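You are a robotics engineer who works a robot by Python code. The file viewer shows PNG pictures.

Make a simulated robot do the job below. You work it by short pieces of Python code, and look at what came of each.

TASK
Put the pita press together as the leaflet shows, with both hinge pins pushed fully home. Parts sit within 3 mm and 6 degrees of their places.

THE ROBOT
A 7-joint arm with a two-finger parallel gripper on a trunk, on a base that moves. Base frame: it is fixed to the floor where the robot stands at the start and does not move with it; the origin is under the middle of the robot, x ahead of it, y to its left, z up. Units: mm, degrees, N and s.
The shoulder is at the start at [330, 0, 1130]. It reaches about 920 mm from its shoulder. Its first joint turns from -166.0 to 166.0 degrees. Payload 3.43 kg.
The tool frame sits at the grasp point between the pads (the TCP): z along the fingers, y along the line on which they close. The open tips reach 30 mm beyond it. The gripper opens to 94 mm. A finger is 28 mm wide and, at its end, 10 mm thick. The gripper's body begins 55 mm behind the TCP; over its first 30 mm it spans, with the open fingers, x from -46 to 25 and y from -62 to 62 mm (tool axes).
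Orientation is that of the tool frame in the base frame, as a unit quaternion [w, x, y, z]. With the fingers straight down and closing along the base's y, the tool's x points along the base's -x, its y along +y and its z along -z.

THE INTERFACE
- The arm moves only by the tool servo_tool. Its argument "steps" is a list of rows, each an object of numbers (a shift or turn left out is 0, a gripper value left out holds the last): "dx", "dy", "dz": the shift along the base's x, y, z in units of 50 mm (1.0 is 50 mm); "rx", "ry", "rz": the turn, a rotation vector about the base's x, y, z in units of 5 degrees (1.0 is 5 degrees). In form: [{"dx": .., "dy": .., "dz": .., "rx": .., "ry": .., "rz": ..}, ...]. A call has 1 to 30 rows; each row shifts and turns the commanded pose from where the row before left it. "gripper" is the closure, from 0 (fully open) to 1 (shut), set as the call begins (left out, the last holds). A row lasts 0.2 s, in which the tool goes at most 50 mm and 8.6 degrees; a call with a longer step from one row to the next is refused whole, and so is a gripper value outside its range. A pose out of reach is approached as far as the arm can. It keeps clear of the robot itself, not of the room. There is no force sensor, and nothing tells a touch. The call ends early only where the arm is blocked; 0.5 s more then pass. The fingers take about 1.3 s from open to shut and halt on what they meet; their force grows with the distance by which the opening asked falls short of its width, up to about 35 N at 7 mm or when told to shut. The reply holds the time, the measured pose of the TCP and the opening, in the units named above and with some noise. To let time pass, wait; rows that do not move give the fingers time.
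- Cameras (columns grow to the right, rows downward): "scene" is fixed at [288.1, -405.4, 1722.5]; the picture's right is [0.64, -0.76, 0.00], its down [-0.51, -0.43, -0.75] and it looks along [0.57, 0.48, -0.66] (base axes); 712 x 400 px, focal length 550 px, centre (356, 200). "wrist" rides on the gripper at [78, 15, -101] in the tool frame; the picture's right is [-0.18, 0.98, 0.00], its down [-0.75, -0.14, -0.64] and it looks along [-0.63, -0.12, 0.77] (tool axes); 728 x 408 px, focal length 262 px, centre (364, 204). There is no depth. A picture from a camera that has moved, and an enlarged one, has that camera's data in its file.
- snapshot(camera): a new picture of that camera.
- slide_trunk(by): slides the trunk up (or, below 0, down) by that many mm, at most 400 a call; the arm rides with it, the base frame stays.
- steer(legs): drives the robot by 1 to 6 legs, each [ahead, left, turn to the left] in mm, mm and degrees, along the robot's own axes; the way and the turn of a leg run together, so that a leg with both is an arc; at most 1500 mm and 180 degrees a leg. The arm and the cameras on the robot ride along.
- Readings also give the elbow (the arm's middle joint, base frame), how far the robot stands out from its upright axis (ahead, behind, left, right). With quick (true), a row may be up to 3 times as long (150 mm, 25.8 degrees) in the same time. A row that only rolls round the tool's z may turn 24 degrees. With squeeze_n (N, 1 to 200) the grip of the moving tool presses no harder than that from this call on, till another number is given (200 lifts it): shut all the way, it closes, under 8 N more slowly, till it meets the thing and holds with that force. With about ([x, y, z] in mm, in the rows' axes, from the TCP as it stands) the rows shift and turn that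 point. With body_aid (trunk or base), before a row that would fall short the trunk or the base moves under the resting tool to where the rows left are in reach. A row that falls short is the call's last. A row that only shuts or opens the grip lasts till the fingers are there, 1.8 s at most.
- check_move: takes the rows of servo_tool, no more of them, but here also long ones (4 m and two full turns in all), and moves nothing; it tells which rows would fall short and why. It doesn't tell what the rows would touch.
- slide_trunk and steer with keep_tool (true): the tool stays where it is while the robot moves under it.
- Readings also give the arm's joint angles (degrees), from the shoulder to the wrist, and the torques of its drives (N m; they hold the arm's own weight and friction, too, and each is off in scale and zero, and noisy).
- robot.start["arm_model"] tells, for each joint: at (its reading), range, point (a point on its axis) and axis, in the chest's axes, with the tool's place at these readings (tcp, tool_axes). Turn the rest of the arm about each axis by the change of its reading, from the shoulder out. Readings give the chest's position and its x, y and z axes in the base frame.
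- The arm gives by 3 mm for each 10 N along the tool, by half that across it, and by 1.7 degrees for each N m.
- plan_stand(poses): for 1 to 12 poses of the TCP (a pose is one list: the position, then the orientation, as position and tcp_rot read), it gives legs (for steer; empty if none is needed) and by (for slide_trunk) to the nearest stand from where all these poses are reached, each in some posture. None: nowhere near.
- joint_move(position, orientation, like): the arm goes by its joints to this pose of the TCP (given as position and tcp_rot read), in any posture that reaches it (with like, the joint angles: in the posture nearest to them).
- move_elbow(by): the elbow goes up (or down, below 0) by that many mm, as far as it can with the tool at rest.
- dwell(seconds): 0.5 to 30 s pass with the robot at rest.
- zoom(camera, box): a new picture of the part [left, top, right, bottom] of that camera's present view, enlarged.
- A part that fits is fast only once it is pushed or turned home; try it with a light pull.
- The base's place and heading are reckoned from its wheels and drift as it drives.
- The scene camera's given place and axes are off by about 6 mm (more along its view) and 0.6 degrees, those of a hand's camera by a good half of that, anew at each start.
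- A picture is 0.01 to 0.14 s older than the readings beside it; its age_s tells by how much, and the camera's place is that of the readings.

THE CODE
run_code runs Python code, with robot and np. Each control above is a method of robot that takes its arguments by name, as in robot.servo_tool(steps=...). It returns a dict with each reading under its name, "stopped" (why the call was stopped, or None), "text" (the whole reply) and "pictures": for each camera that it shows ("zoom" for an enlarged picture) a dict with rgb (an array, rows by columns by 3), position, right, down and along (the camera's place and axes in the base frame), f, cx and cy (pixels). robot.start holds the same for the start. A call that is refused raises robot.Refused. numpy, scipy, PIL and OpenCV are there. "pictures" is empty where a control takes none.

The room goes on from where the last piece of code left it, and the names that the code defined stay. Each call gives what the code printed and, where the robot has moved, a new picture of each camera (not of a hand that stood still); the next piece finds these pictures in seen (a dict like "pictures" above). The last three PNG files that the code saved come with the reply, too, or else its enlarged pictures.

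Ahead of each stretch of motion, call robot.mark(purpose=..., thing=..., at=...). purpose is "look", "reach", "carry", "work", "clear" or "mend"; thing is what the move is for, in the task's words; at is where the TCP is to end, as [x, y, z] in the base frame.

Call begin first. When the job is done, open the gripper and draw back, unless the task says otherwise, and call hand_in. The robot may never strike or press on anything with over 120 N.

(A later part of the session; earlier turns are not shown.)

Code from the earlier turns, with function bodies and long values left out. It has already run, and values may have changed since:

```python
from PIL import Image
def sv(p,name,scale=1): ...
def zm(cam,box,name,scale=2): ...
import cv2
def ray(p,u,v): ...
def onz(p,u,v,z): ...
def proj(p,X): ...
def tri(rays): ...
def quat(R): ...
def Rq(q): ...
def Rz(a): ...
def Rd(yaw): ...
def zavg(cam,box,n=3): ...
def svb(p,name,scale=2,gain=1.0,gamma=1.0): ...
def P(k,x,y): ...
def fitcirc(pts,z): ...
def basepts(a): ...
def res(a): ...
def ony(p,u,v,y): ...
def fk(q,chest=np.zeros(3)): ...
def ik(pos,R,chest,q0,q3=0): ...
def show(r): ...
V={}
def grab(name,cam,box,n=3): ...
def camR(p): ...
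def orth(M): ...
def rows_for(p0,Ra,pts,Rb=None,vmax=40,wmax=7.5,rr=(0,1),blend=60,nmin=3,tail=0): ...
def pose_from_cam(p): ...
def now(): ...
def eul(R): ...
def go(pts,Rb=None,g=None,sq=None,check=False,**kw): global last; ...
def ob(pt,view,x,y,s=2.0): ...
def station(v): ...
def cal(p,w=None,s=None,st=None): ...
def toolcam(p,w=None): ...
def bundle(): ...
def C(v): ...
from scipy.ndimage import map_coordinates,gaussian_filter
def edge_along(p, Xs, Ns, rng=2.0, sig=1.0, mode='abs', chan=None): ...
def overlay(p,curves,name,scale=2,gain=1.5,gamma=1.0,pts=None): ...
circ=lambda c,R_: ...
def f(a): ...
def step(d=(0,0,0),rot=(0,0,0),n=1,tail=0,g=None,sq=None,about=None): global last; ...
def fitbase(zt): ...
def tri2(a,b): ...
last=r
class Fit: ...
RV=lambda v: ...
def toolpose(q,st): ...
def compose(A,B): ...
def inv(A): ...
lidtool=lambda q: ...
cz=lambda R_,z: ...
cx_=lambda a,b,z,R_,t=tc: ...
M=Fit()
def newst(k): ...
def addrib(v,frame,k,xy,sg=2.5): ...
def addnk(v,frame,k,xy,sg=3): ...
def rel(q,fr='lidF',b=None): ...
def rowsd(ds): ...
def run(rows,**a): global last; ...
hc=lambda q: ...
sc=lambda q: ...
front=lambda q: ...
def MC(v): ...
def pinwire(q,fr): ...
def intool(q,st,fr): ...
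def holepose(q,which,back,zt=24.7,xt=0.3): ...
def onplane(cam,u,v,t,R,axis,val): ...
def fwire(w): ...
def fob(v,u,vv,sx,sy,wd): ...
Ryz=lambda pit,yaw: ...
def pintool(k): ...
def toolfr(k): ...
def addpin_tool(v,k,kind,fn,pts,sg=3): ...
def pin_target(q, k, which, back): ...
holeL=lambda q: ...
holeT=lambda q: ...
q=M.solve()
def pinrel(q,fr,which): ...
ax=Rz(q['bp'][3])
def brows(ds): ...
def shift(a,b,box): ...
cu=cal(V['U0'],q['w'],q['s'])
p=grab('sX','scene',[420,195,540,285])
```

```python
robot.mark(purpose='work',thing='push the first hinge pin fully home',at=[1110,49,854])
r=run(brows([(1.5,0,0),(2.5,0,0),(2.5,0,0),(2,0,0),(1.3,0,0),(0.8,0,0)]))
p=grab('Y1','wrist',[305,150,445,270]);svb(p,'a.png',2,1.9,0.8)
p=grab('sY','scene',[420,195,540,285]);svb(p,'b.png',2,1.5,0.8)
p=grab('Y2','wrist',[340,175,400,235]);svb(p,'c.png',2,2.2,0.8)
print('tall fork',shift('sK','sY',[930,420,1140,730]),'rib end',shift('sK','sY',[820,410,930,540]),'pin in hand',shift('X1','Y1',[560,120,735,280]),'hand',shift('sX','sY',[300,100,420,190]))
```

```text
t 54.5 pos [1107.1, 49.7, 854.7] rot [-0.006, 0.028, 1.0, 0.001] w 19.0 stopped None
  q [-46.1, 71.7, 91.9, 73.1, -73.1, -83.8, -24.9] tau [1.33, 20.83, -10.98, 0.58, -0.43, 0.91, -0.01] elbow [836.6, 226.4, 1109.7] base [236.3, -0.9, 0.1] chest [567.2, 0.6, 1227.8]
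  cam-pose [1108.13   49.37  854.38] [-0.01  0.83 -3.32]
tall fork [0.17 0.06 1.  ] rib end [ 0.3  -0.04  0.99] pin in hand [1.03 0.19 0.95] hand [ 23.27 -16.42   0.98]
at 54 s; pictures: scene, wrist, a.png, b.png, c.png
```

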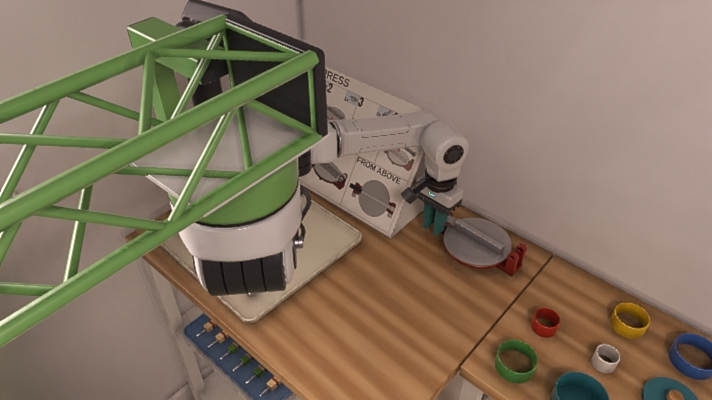

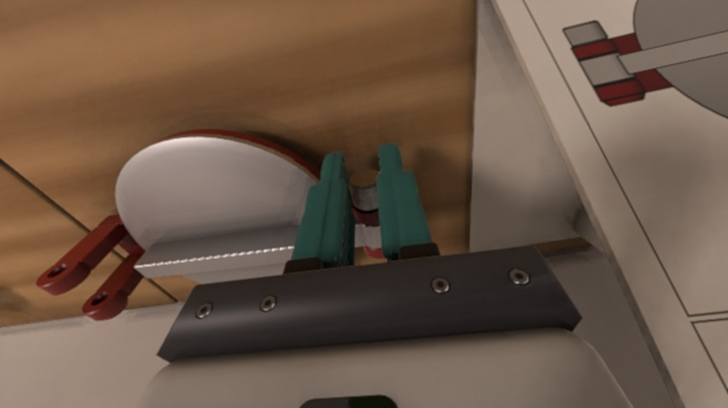

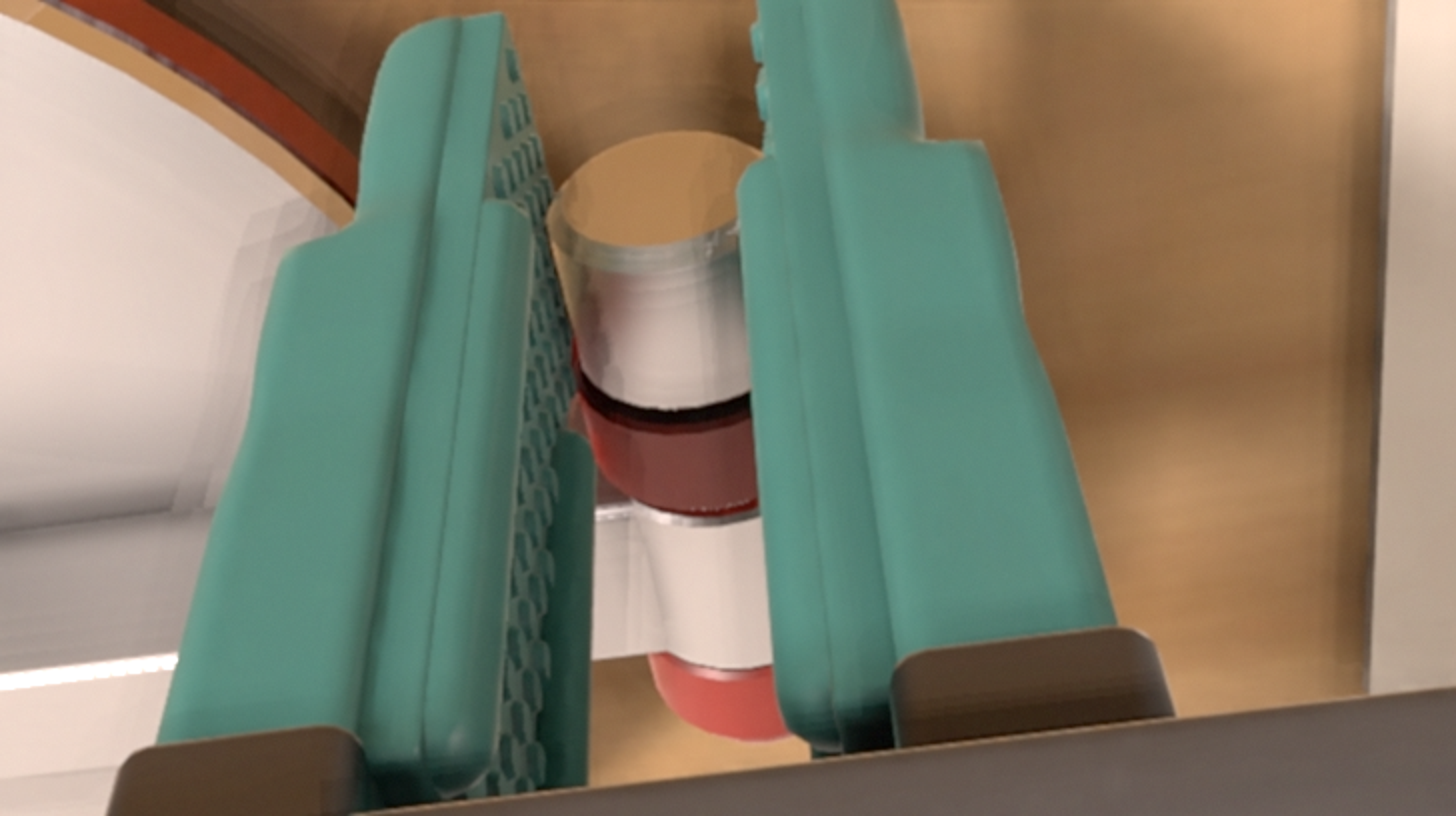

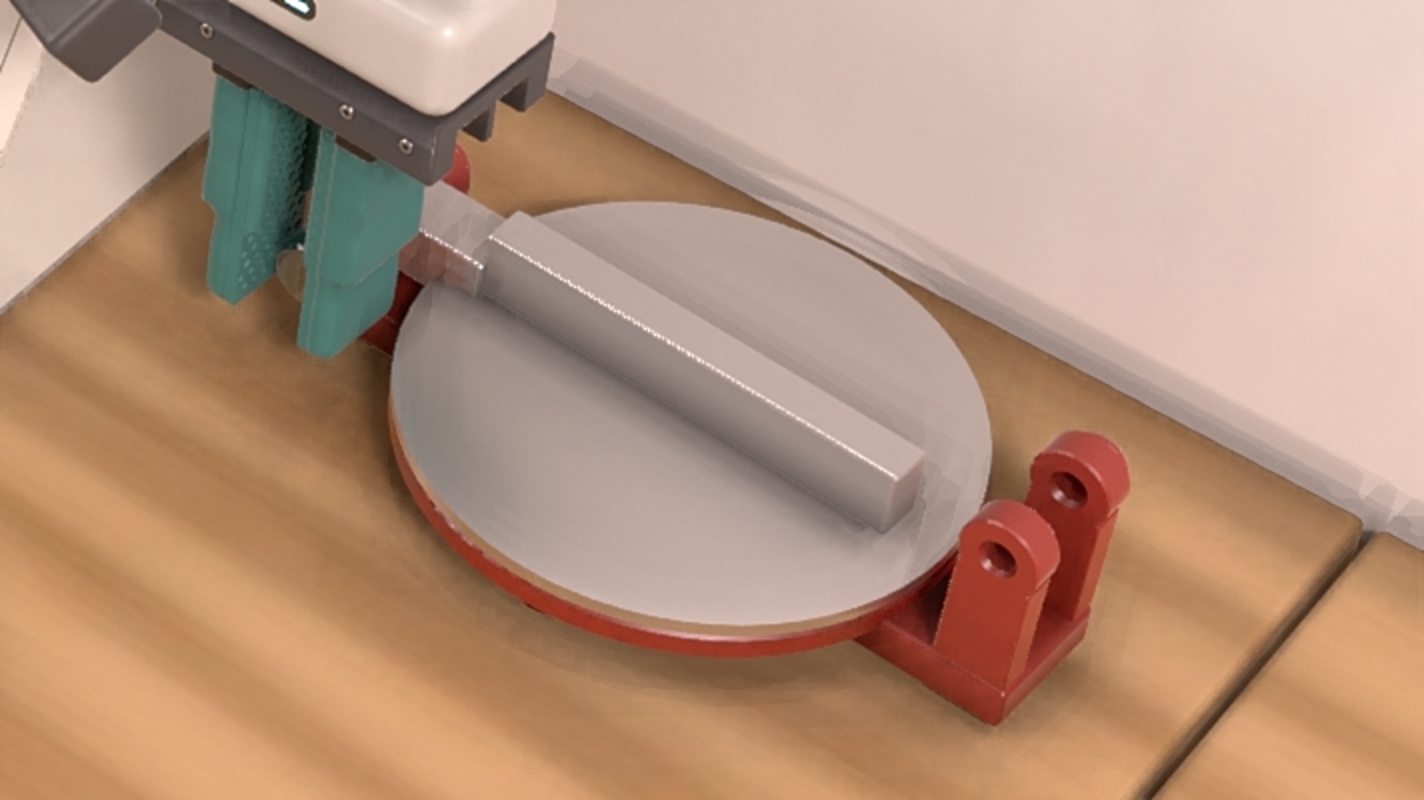

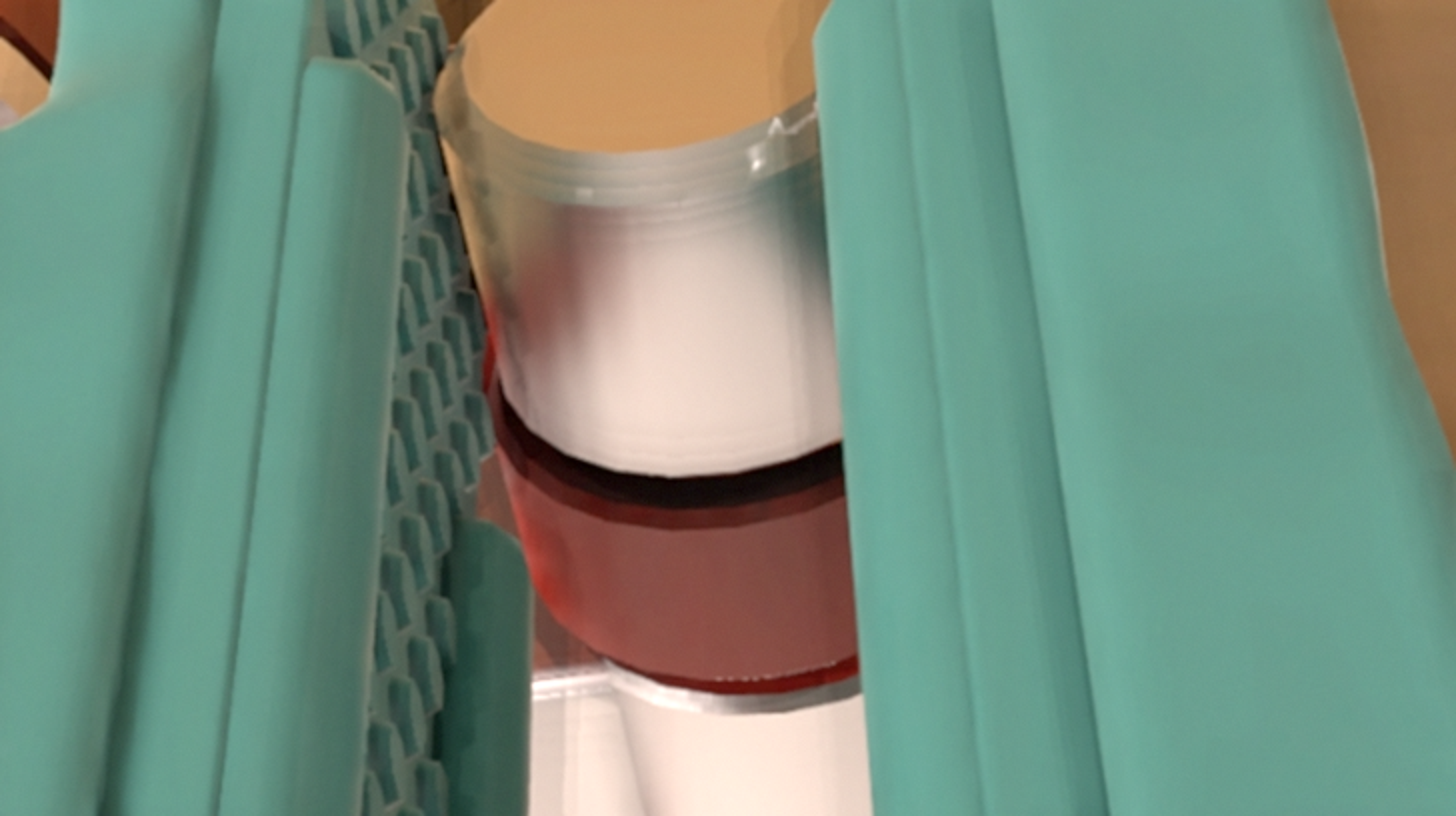

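```python
r=run(brows([(1,0,0),(1,0,0),(1,0,0)]))
p=grab('sY3','scene',[420,195,540,285]);svb(p,'b.png',2,1.5,0.8)
p=grab('Y4','wrist',[340,175,400,235]);svb(p,'c.png',2,2.2,0.8)
print('tall fork',shift('sK','sY3',[930,420,1140,730]),'rib end',shift('sK','sY3',[820,410,930,540]),'low',shift('sY','sY3',[430,130,520,290]),'pin in hand',shift('Y2','Y4',[480,60,800,200]),'cheek',shift('Y2','Y4',[600,620,850,760]),'hand',shift('sY','sY3',[300,100,420,190]))
```

```text
t 55.3 pos [1108.8, 49.5, 854.0] rot [-0.009, 0.03, 1.0, 0.001] w 19.0 stopped None
  q [-45.7, 71.7, 91.7, 72.3, -73.4, -84.1, -24.4] tau [0.76, 21.85, -11.74, 0.01, 0.24, 2.19, -0.2] elbow [838.5, 227.3, 1110.1] base [236.3, -0.9, 0.1] chest [567.1, 0.7, 1227.8]
  cam-pose [1110.     47.72  853.21] [ 0.05  1.17 -3.39]
tall fork [-0.24  0.26  0.99] rib end [ 0.3  -0.1   0.99] low [ 0.54 -2.11  0.94] pin in hand [-0.37 -0.05  0.99] cheek [-3.33 -5.85  0.99] hand [ 4.45 -5.92  0.96]
at 55 s; pictures: scene, wrist, b.png, c.png
```

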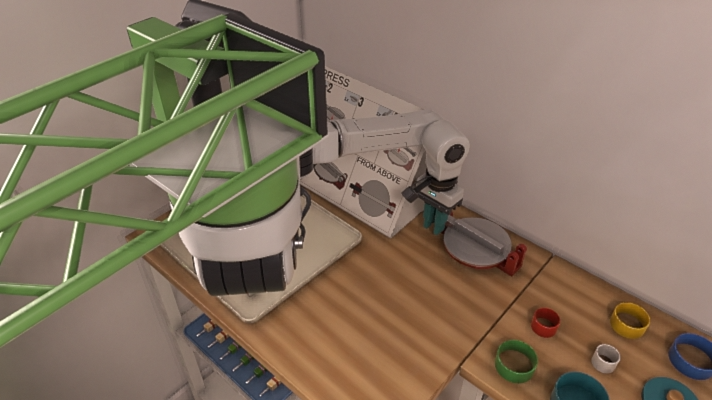

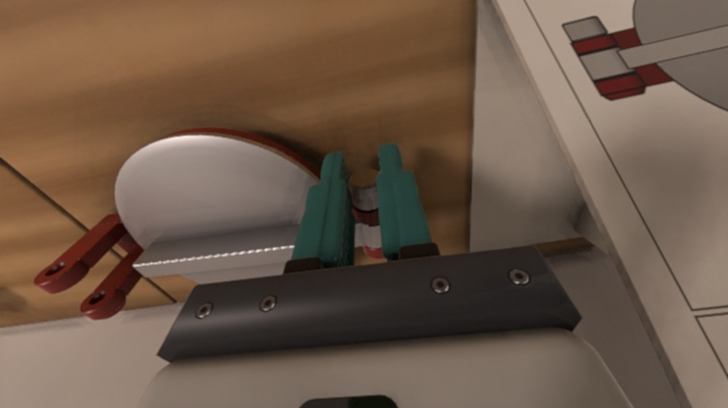

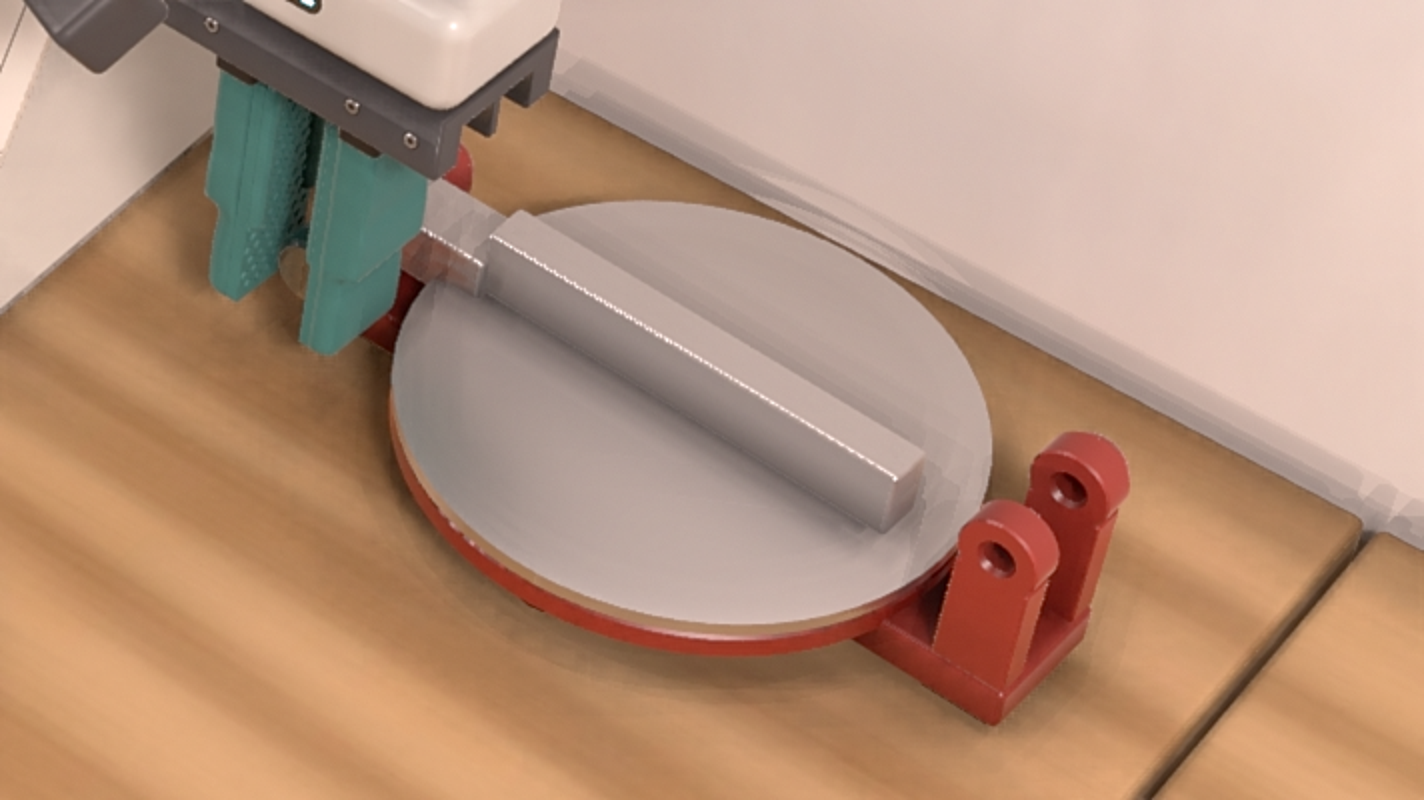

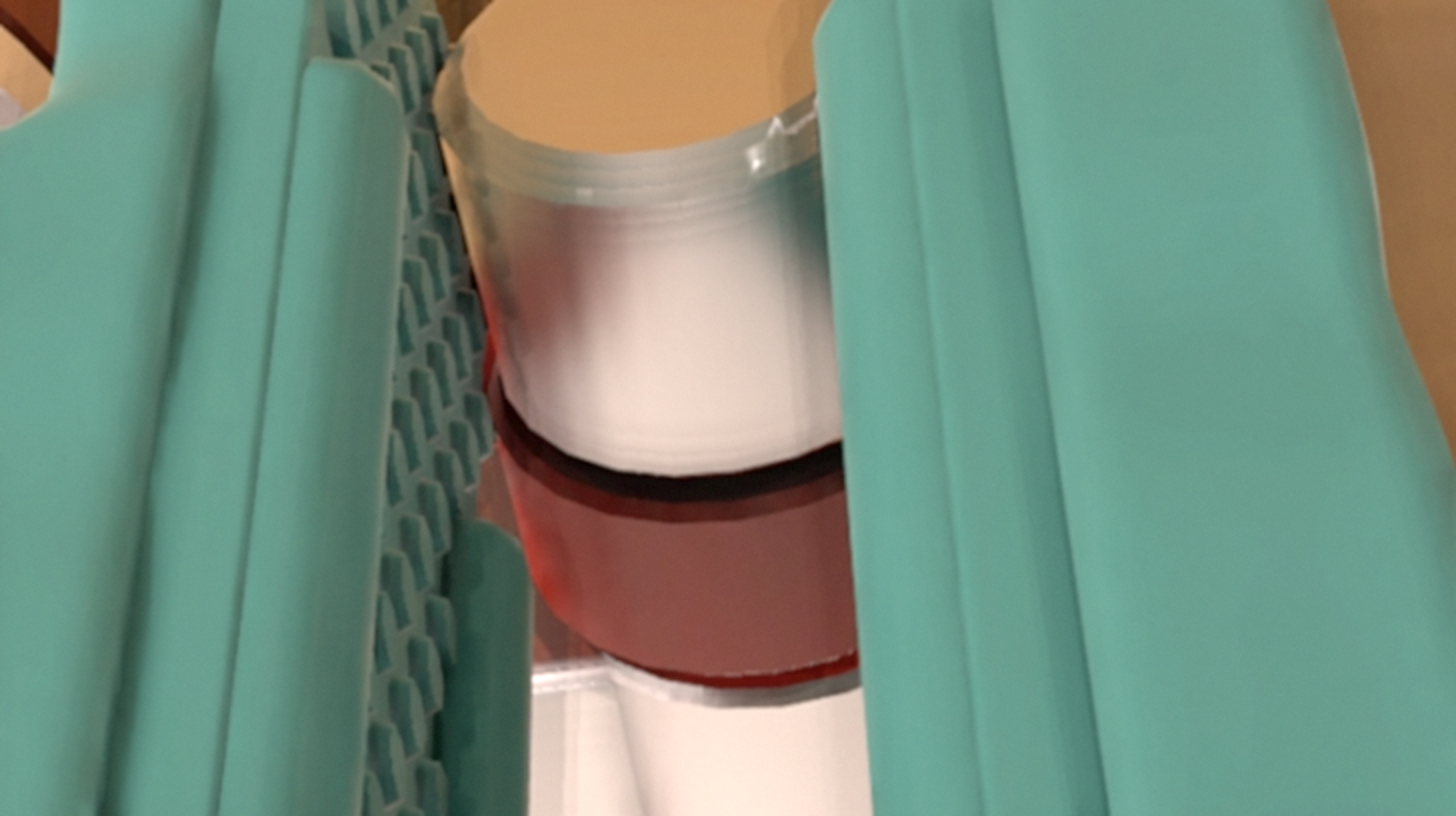

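```python
robot.mark(purpose='work',thing='try the first hinge pin with a light pull',at=[1107,49,854])
r=run(brows([(-1.6,0,0),(-2,0,0),(-2,0,0),(-1.0,0,0)]))
p=grab('sY5','scene',[420,195,540,285]);svb(p,'b.png',2,1.5,0.8)
p=grab('Y6','wrist',[340,175,400,235]);svb(p,'c.png',2,2.2,0.8)
print('tall fork',shift('sK','sY5',[930,420,1140,730]),'low',shift('sY3','sY5',[440,130,520,290]),'pin in hand',shift('Y4','Y6',[480,60,800,200]),'cheek',shift('Y4','Y6',[600,620,850,760]),'hand',shift('sY3','sY5',[300,100,420,190]))
```

```text
t 56.9 pos [1105.3, 51.6, 854.4] rot [-0.006, 0.029, 1.0, 0.001] w 19.0 stopped None
  q [-46.8, 71.6, 91.8, 74.2, -72.8, -83.9, -25.2] tau [-0.09, 20.81, -10.17, 1.61, -0.77, -0.17, -0.07] elbow [835.0, 234.7, 1109.2] base [236.4, -0.9, 0.1] chest [567.5, 0.6, 1227.7]
  cam-pose [1105.6    49.87  855.88] [ 0.01  0.61 -3.41]
tall fork [-0.57  0.26  0.99] low [1.05 0.37 0.88] pin in hand [0.34 0.44 0.98] cheek [ 0.98 40.    0.83] hand [-12.82   8.55   0.94]
at 57 s; pictures: scene, wrist, b.png, c.png
```

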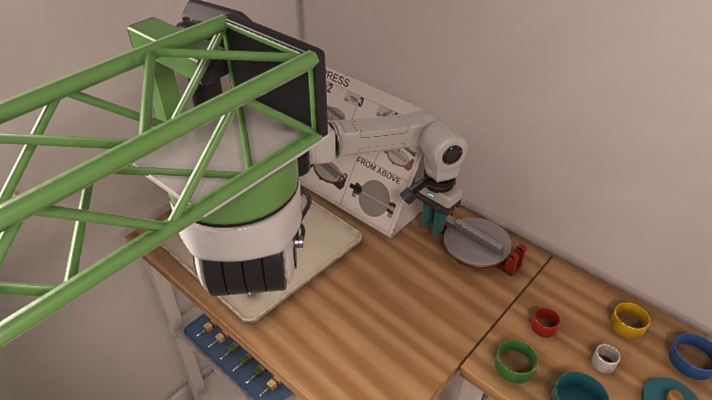

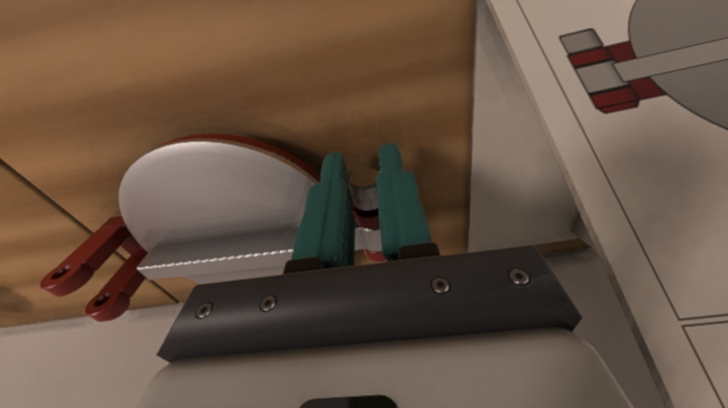

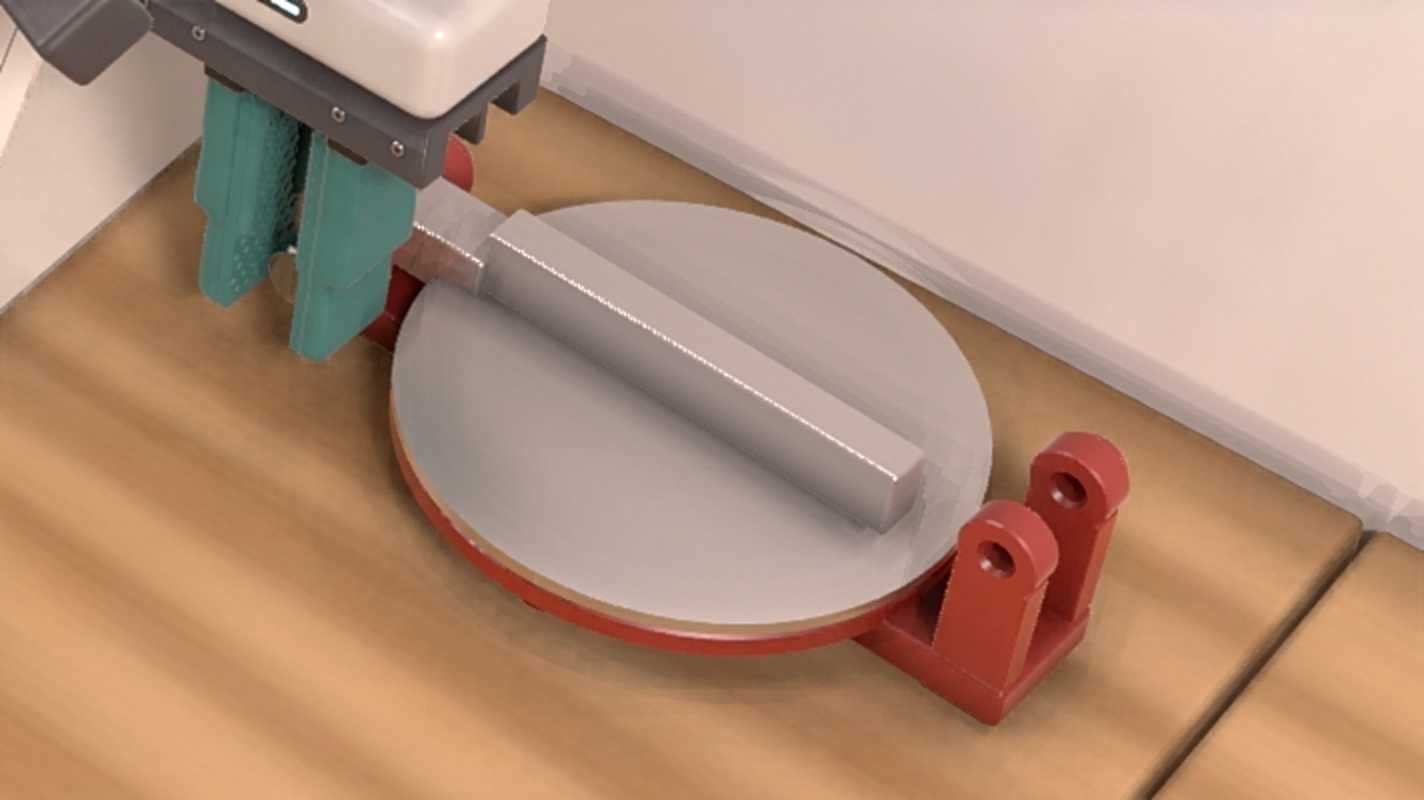

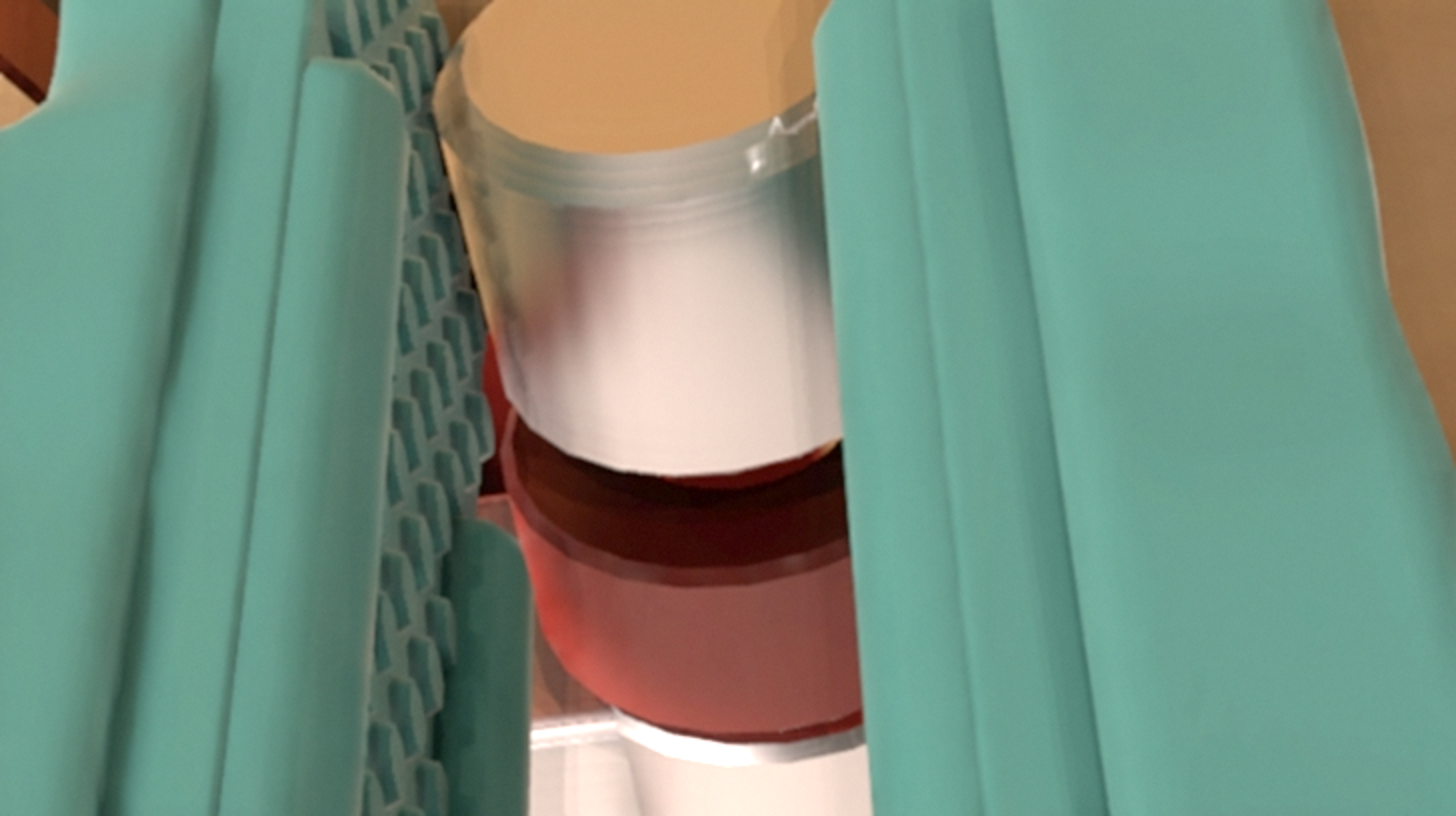

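```python
def gap(v):
    a=np.asarray(V[v]['rgb'],float)[:,340:352].mean(1);g=gaussian_filter(a[:,1],1.0);d=np.gradient(g)
    i=200+np.argmin(d[200:270]);j=i+60+np.argmax(d[i+60:400])
    sub=lambda k:k+0.5*(d[k-1]-d[k+1])/(d[k-1]-2*d[k]+d[k+1])
    return round(2*sub(i),1),round(2*sub(j),1),round(2*(sub(j)-sub(i))/19.5,2)
for v in('Y2','Y4','Y6'):print(v,gap(v))
def probe(ds,name,**a):
    global last
    last=robot.servo_tool(steps=brows(ds),**a);grab(name,'wrist',[340,175,400,235],1)
    print(name,'t',last['t'],'tau56',last['joint torques'][4:6],'pitch',eul(Rq(last['tcp_rot']))[1],'gap',gap(name))
robot.mark(purpose='work',thing='push the first hinge pin fully home',at=[1109,49,854])
probe([(1.2,0,0),(1.2,0,0)],'Y7')
probe([(1.0,0,0),(1.0,0,0)],'Y8')
probe([(1.2,0,0),(1.2,0,0),(0,0,0),(0,0,0)],'Y9')
svb(V['Y9'],'c.png',2,2.2,0.8)
p=grab('sY9','scene',[420,195,540,285]);print('low',shift('sY5','sY9',[450,200,560,300]))
```

```text
Y2 (np.float64(474.4), np.float64(689.6), np.float64(11.04))
Y4 (np.float64(473.9), np.float64(683.7), np.float64(10.76))
Y6 (np.float64(474.1), np.float64(737.4), np.float64(13.51))
Y7 t 57.6 tau56 [-0.86, -0.09] pitch 0.69 gap (np.float64(474.0), np.float64(701.6), np.float64(11.67))
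Y8 t 58.2 tau56 [-0.69, 0.49] pitch 0.69 gap (np.float64(473.9), np.float64(681.4), np.float64(10.64))
Y9 t 59.1 tau56 [-0.25, 1.51] pitch 0.92 gap (np.float64(473.8), np.float64(682.6), np.float64(10.71))
low [ 0.05 -0.02  0.99]
at 59 s; pictures: scene, wrist, c.png
```

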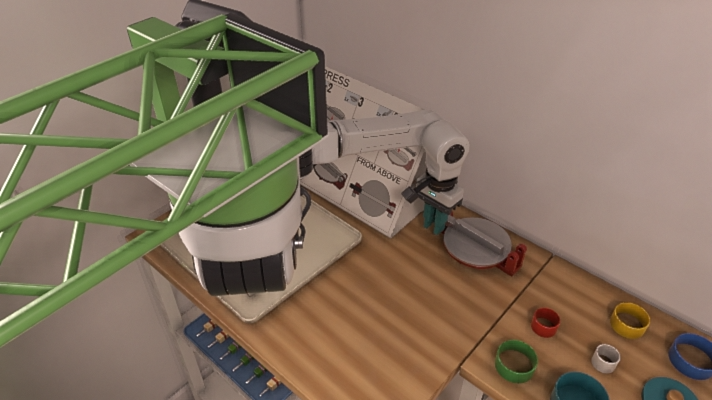

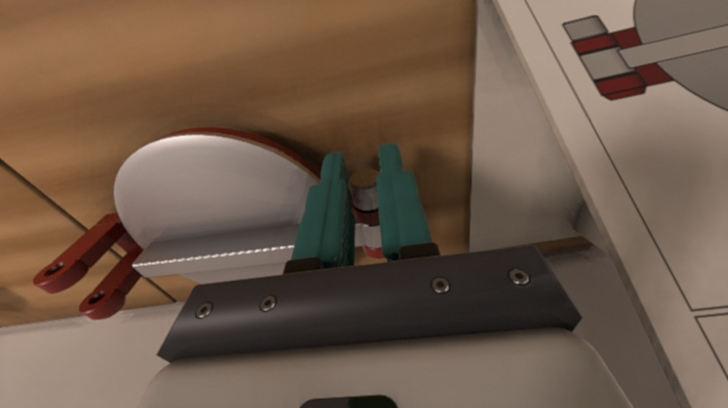

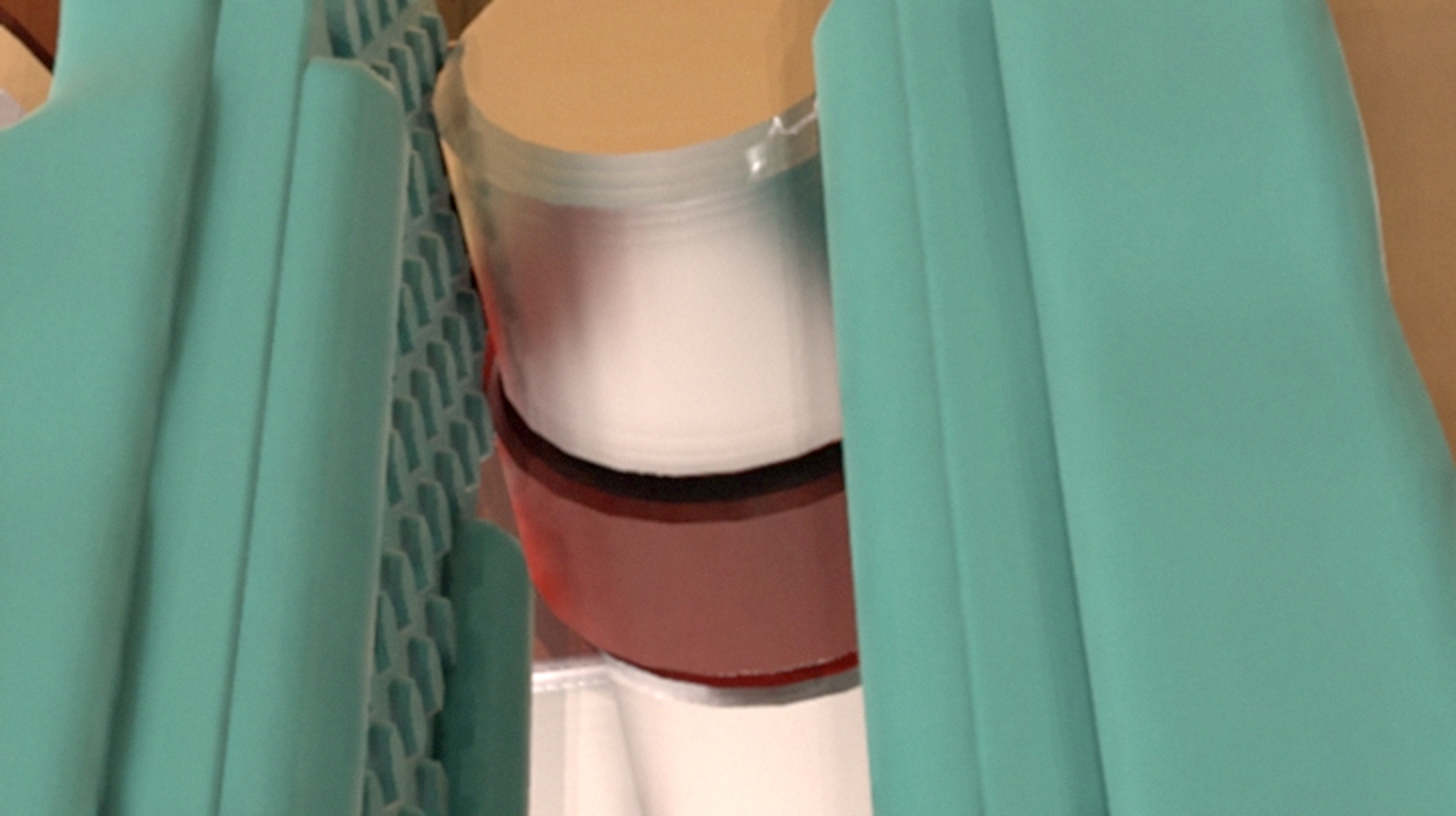

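```python
p=grab('Y10','wrist',[545,5,690,112]);svb(p,'a.png',2,2.0,0.9)
# rectify the leaflet drawing on its own plane
q=M.vals();cu=cal(p,q['w'],q['s'])
A=np.array([1036.3,118.7,804]);upv=np.array([0.473,0,0.881]);lv=np.array([0.0,1,0])
gx,gy=np.meshgrid(np.linspace(110,10,1000),np.linspace(110,10,1000))
W_=A+gx[...,None]*lv+gy[...,None]*upv
uv=proj(cu,W_.reshape(-1,3)).reshape(1000,1000,2).astype(np.float32)-.5
im=cv2.remap(np.asarray(p['rgb'],np.float32),uv[...,0],uv[...,1],cv2.INTER_CUBIC)
Image.fromarray((np.clip(im/255*2,0,1)*255).astype(np.uint8)).save('b.png')
```

```text
at 59 s; pictures: a.png, b.png
```

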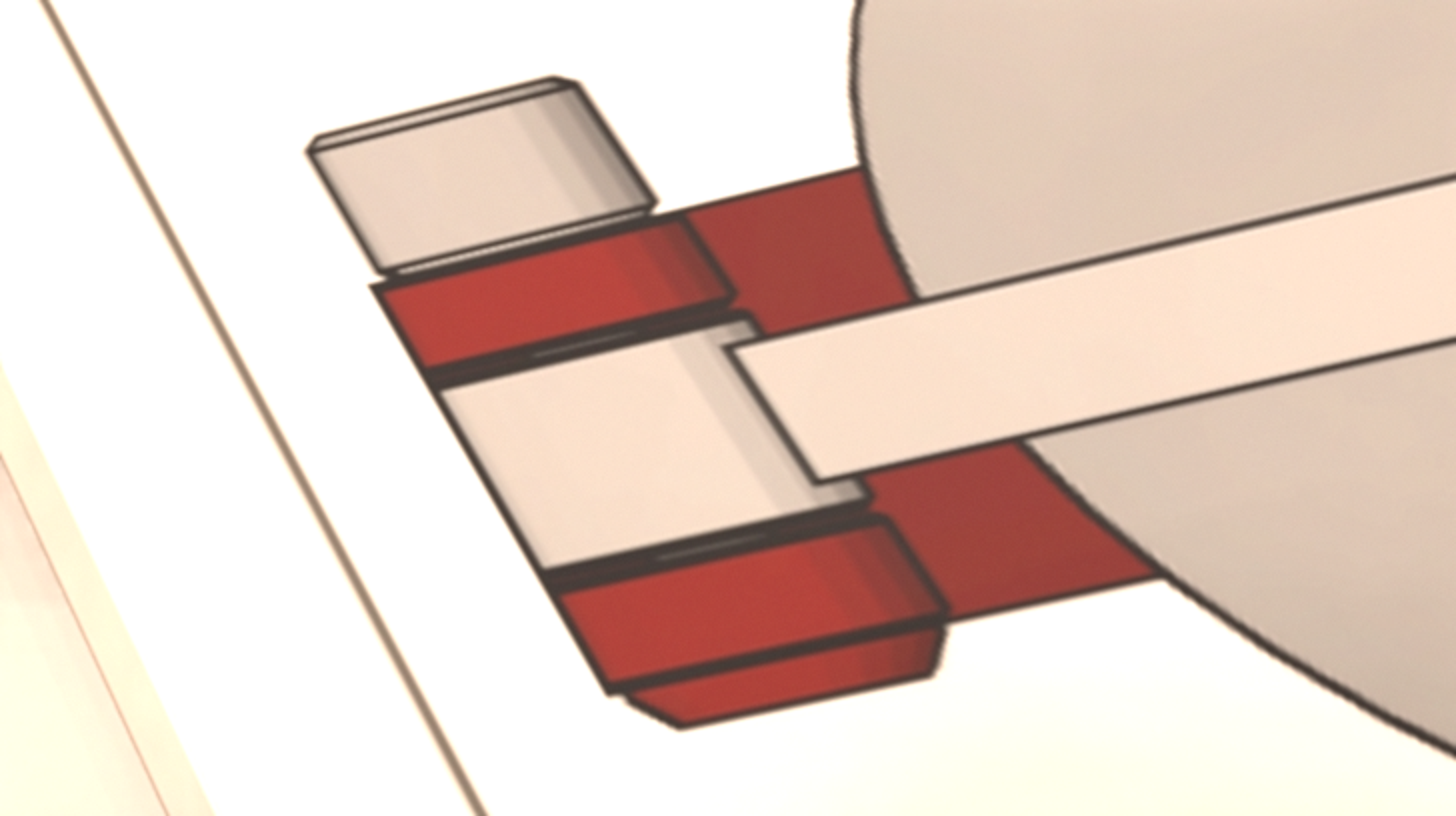

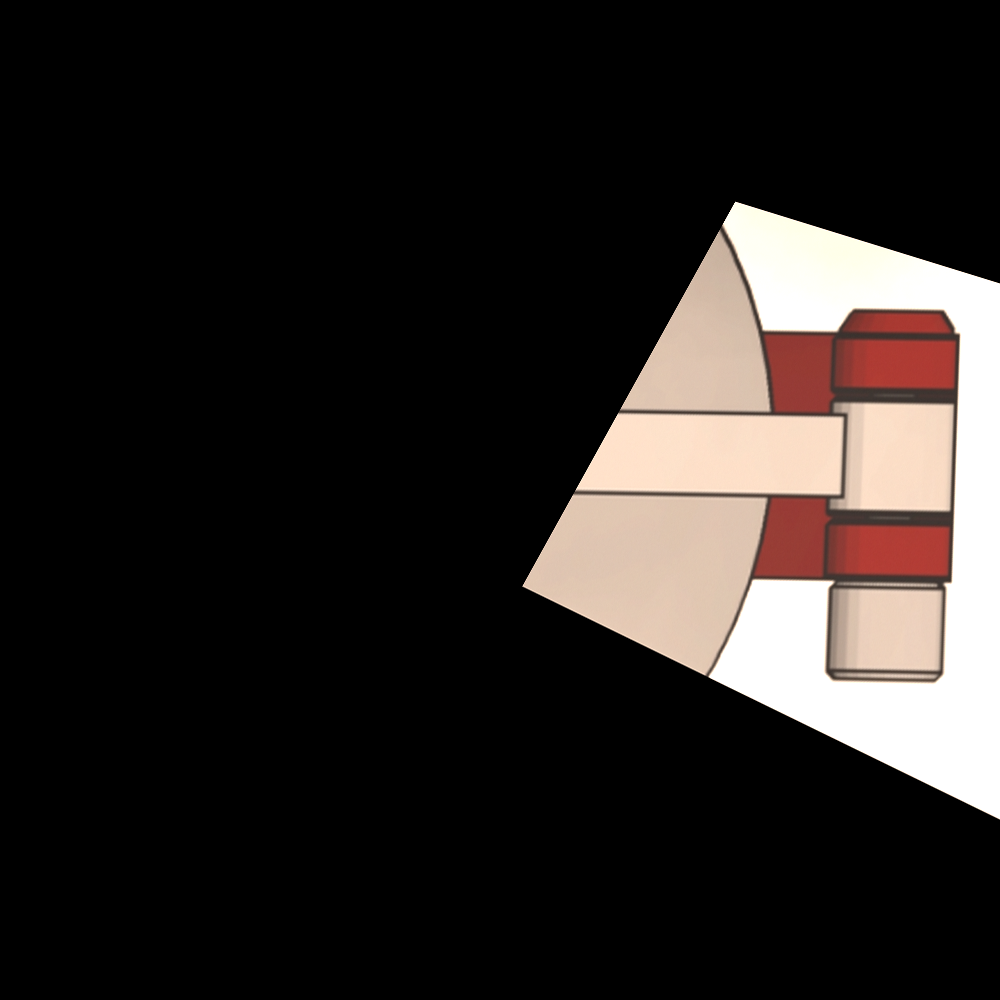

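```python
probe([(0,0,-1.7),(1.2,0,-1.7),(1.7,0,0),(1.5,0,0),(0,0,0)],'Y11')
print(last['joint torques'],last['width'])
p=grab('sY11','scene',[420,195,540,285]);print('low',shift('sY9','sY11',[450,200,560,300]),'tall',shift('sY9','sY11',[930,420,1140,730]))
svb(V['Y11'],'b.png',2,2.2,0.8)
```

```text
Y11 t 60.4 tau56 [0.5, 2.64] pitch 1.04 gap (np.float64(452.4), np.float64(689.4), np.float64(12.15))
[1.92, 21.11, -11.07, -0.48, 0.5, 2.64, -0.04] 19.0
low [ 1.85 -0.08  0.98] tall [-0.26  0.12  1.  ]
at 60 s; pictures: scene, wrist, b.png
```

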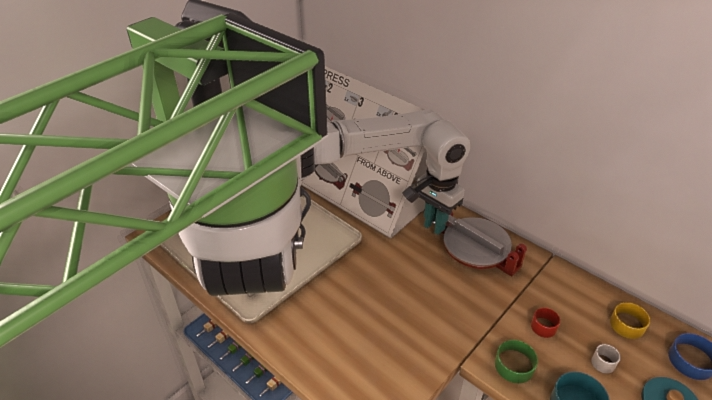

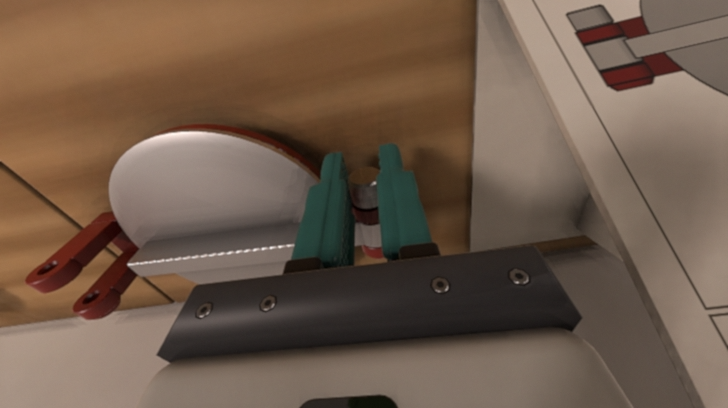

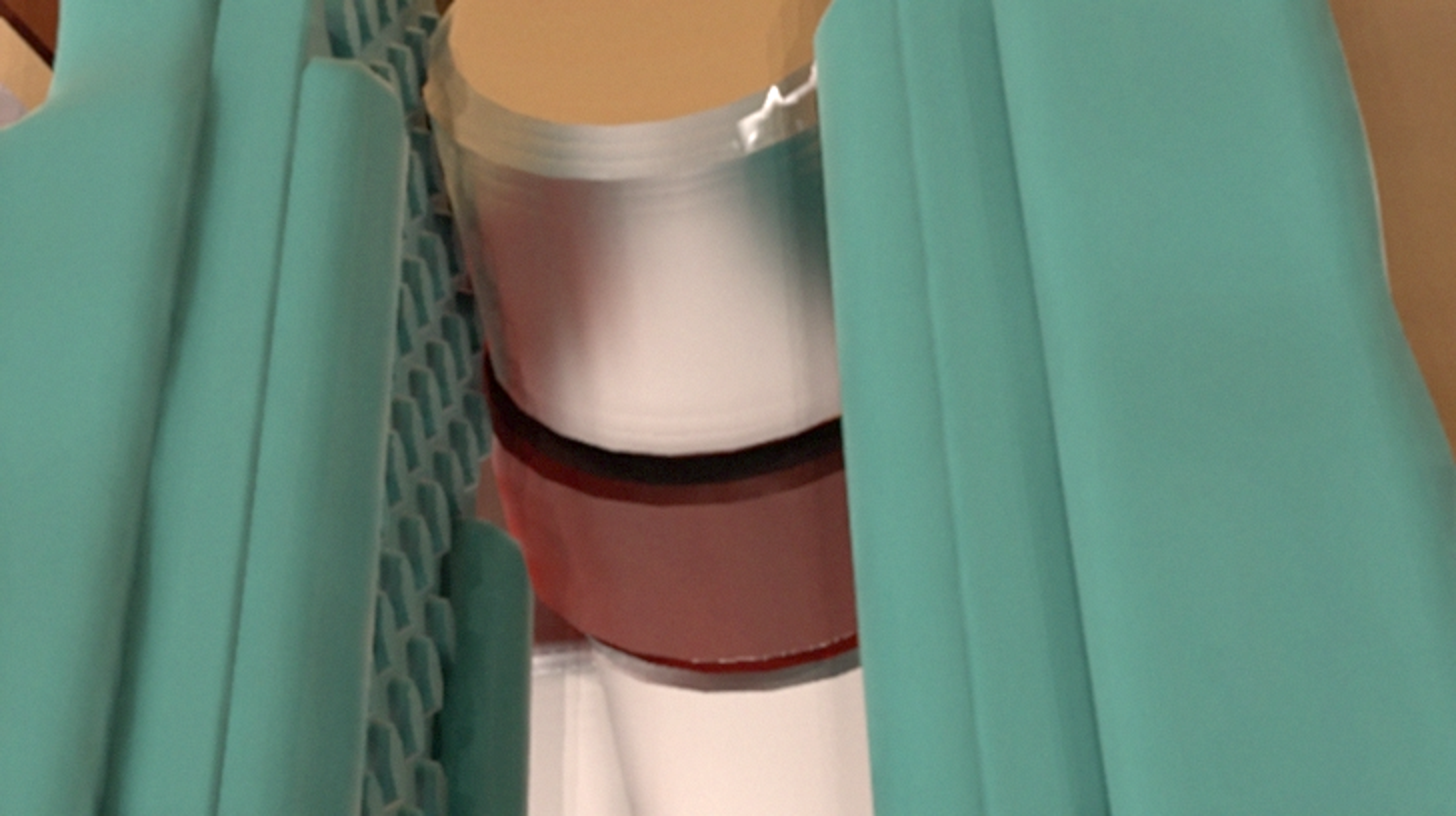

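```python
def gap(v):
    a=np.asarray(V[v]['rgb'],float)[:,340:352].mean(1);g=gaussian_filter(a[:,1],1.0);d=np.gradient(g)
    i=200+np.argmin(d[200:270]);k=i+5+np.argmax(d[i+5:i+70])
    sub=lambda k:k+0.5*(d[k-1]-d[k+1])/(d[k-1]-2*d[k]+d[k+1])
    return round(2*sub(i),1),round(2*sub(k),1),round(2*(sub(k)-sub(i))/21.4,2)
for v in('Y2','Y4','Y6','Y7','Y8','Y9','Y11'):print(v,gap(v))
robot.mark(purpose='work',thing='try the first hinge pin with a light pull',at=[1109,49,853])
probe([(-2,0,0.8),(-2,0,1.0),(-1.6,0,0.4)],'Y12')
svb(V['Y12'],'b.png',2,2.2,0.8)
```

```text
Y2 (np.float64(474.4), np.float64(528.9), np.float64(2.55))
Y4 (np.float64(473.9), np.float64(522.0), np.float64(2.25))
Y6 (np.float64(474.1), np.float64(586.7), np.float64(5.26))
Y7 (np.float64(474.0), np.float64(545.2), np.float64(3.33))
Y8 (np.float64(473.9), np.float64(521.8), np.float64(2.24))
Y9 (np.float64(473.8), np.float64(522.4), np.float64(2.27))
Y11 (np.float64(452.4), np.float64(504.4), np.float64(2.43))
Y12 t 61.3 tau56 [-1.03, -0.16] pitch 0.46 gap (np.float64(452.1), np.float64(504.6), np.float64(2.46))
at 61 s; pictures: scene, wrist, b.png
```

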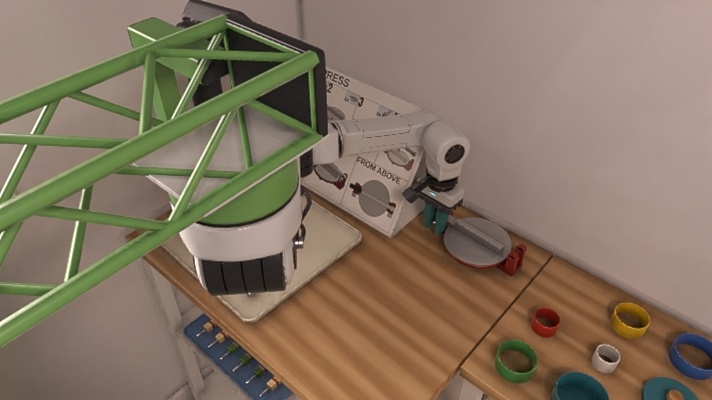

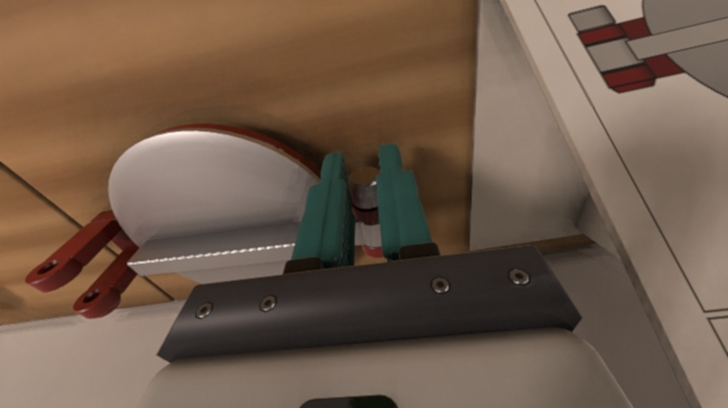

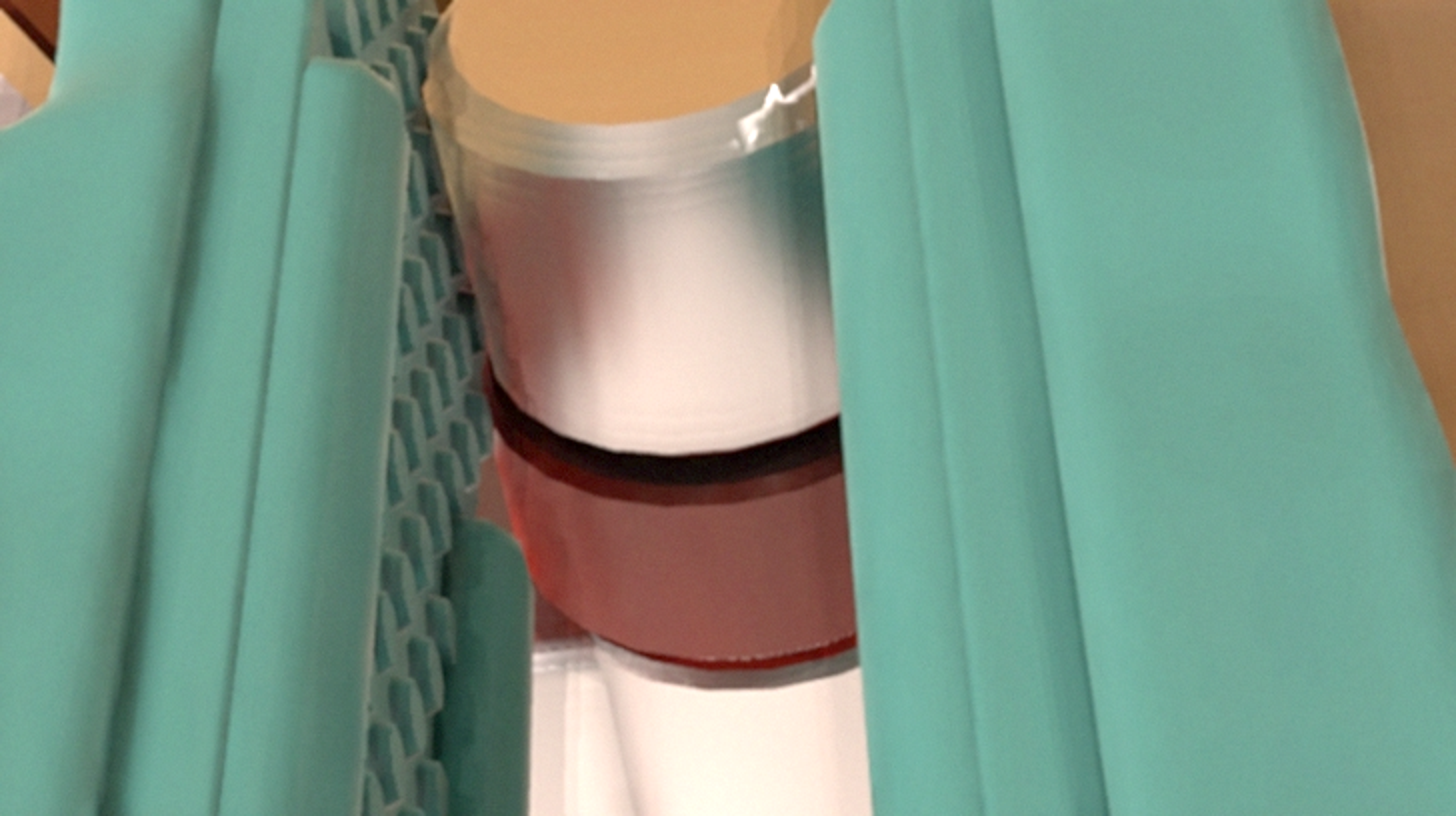

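```python
probe([(-0.7,0,0.2),(-0.6,0,0.2)],'Y13')
print(last['joint torques'])
```

```text
Y13 t 61.8 tau56 [-1.58, -0.18] pitch 0.58 gap (np.float64(452.8), np.float64(522.3), np.float64(3.25))
[1.02, 20.67, -10.03, 2.54, -1.58, -0.18, -0.08]
at 62 s; pictures: scene, wrist, 362_zoom.png
```

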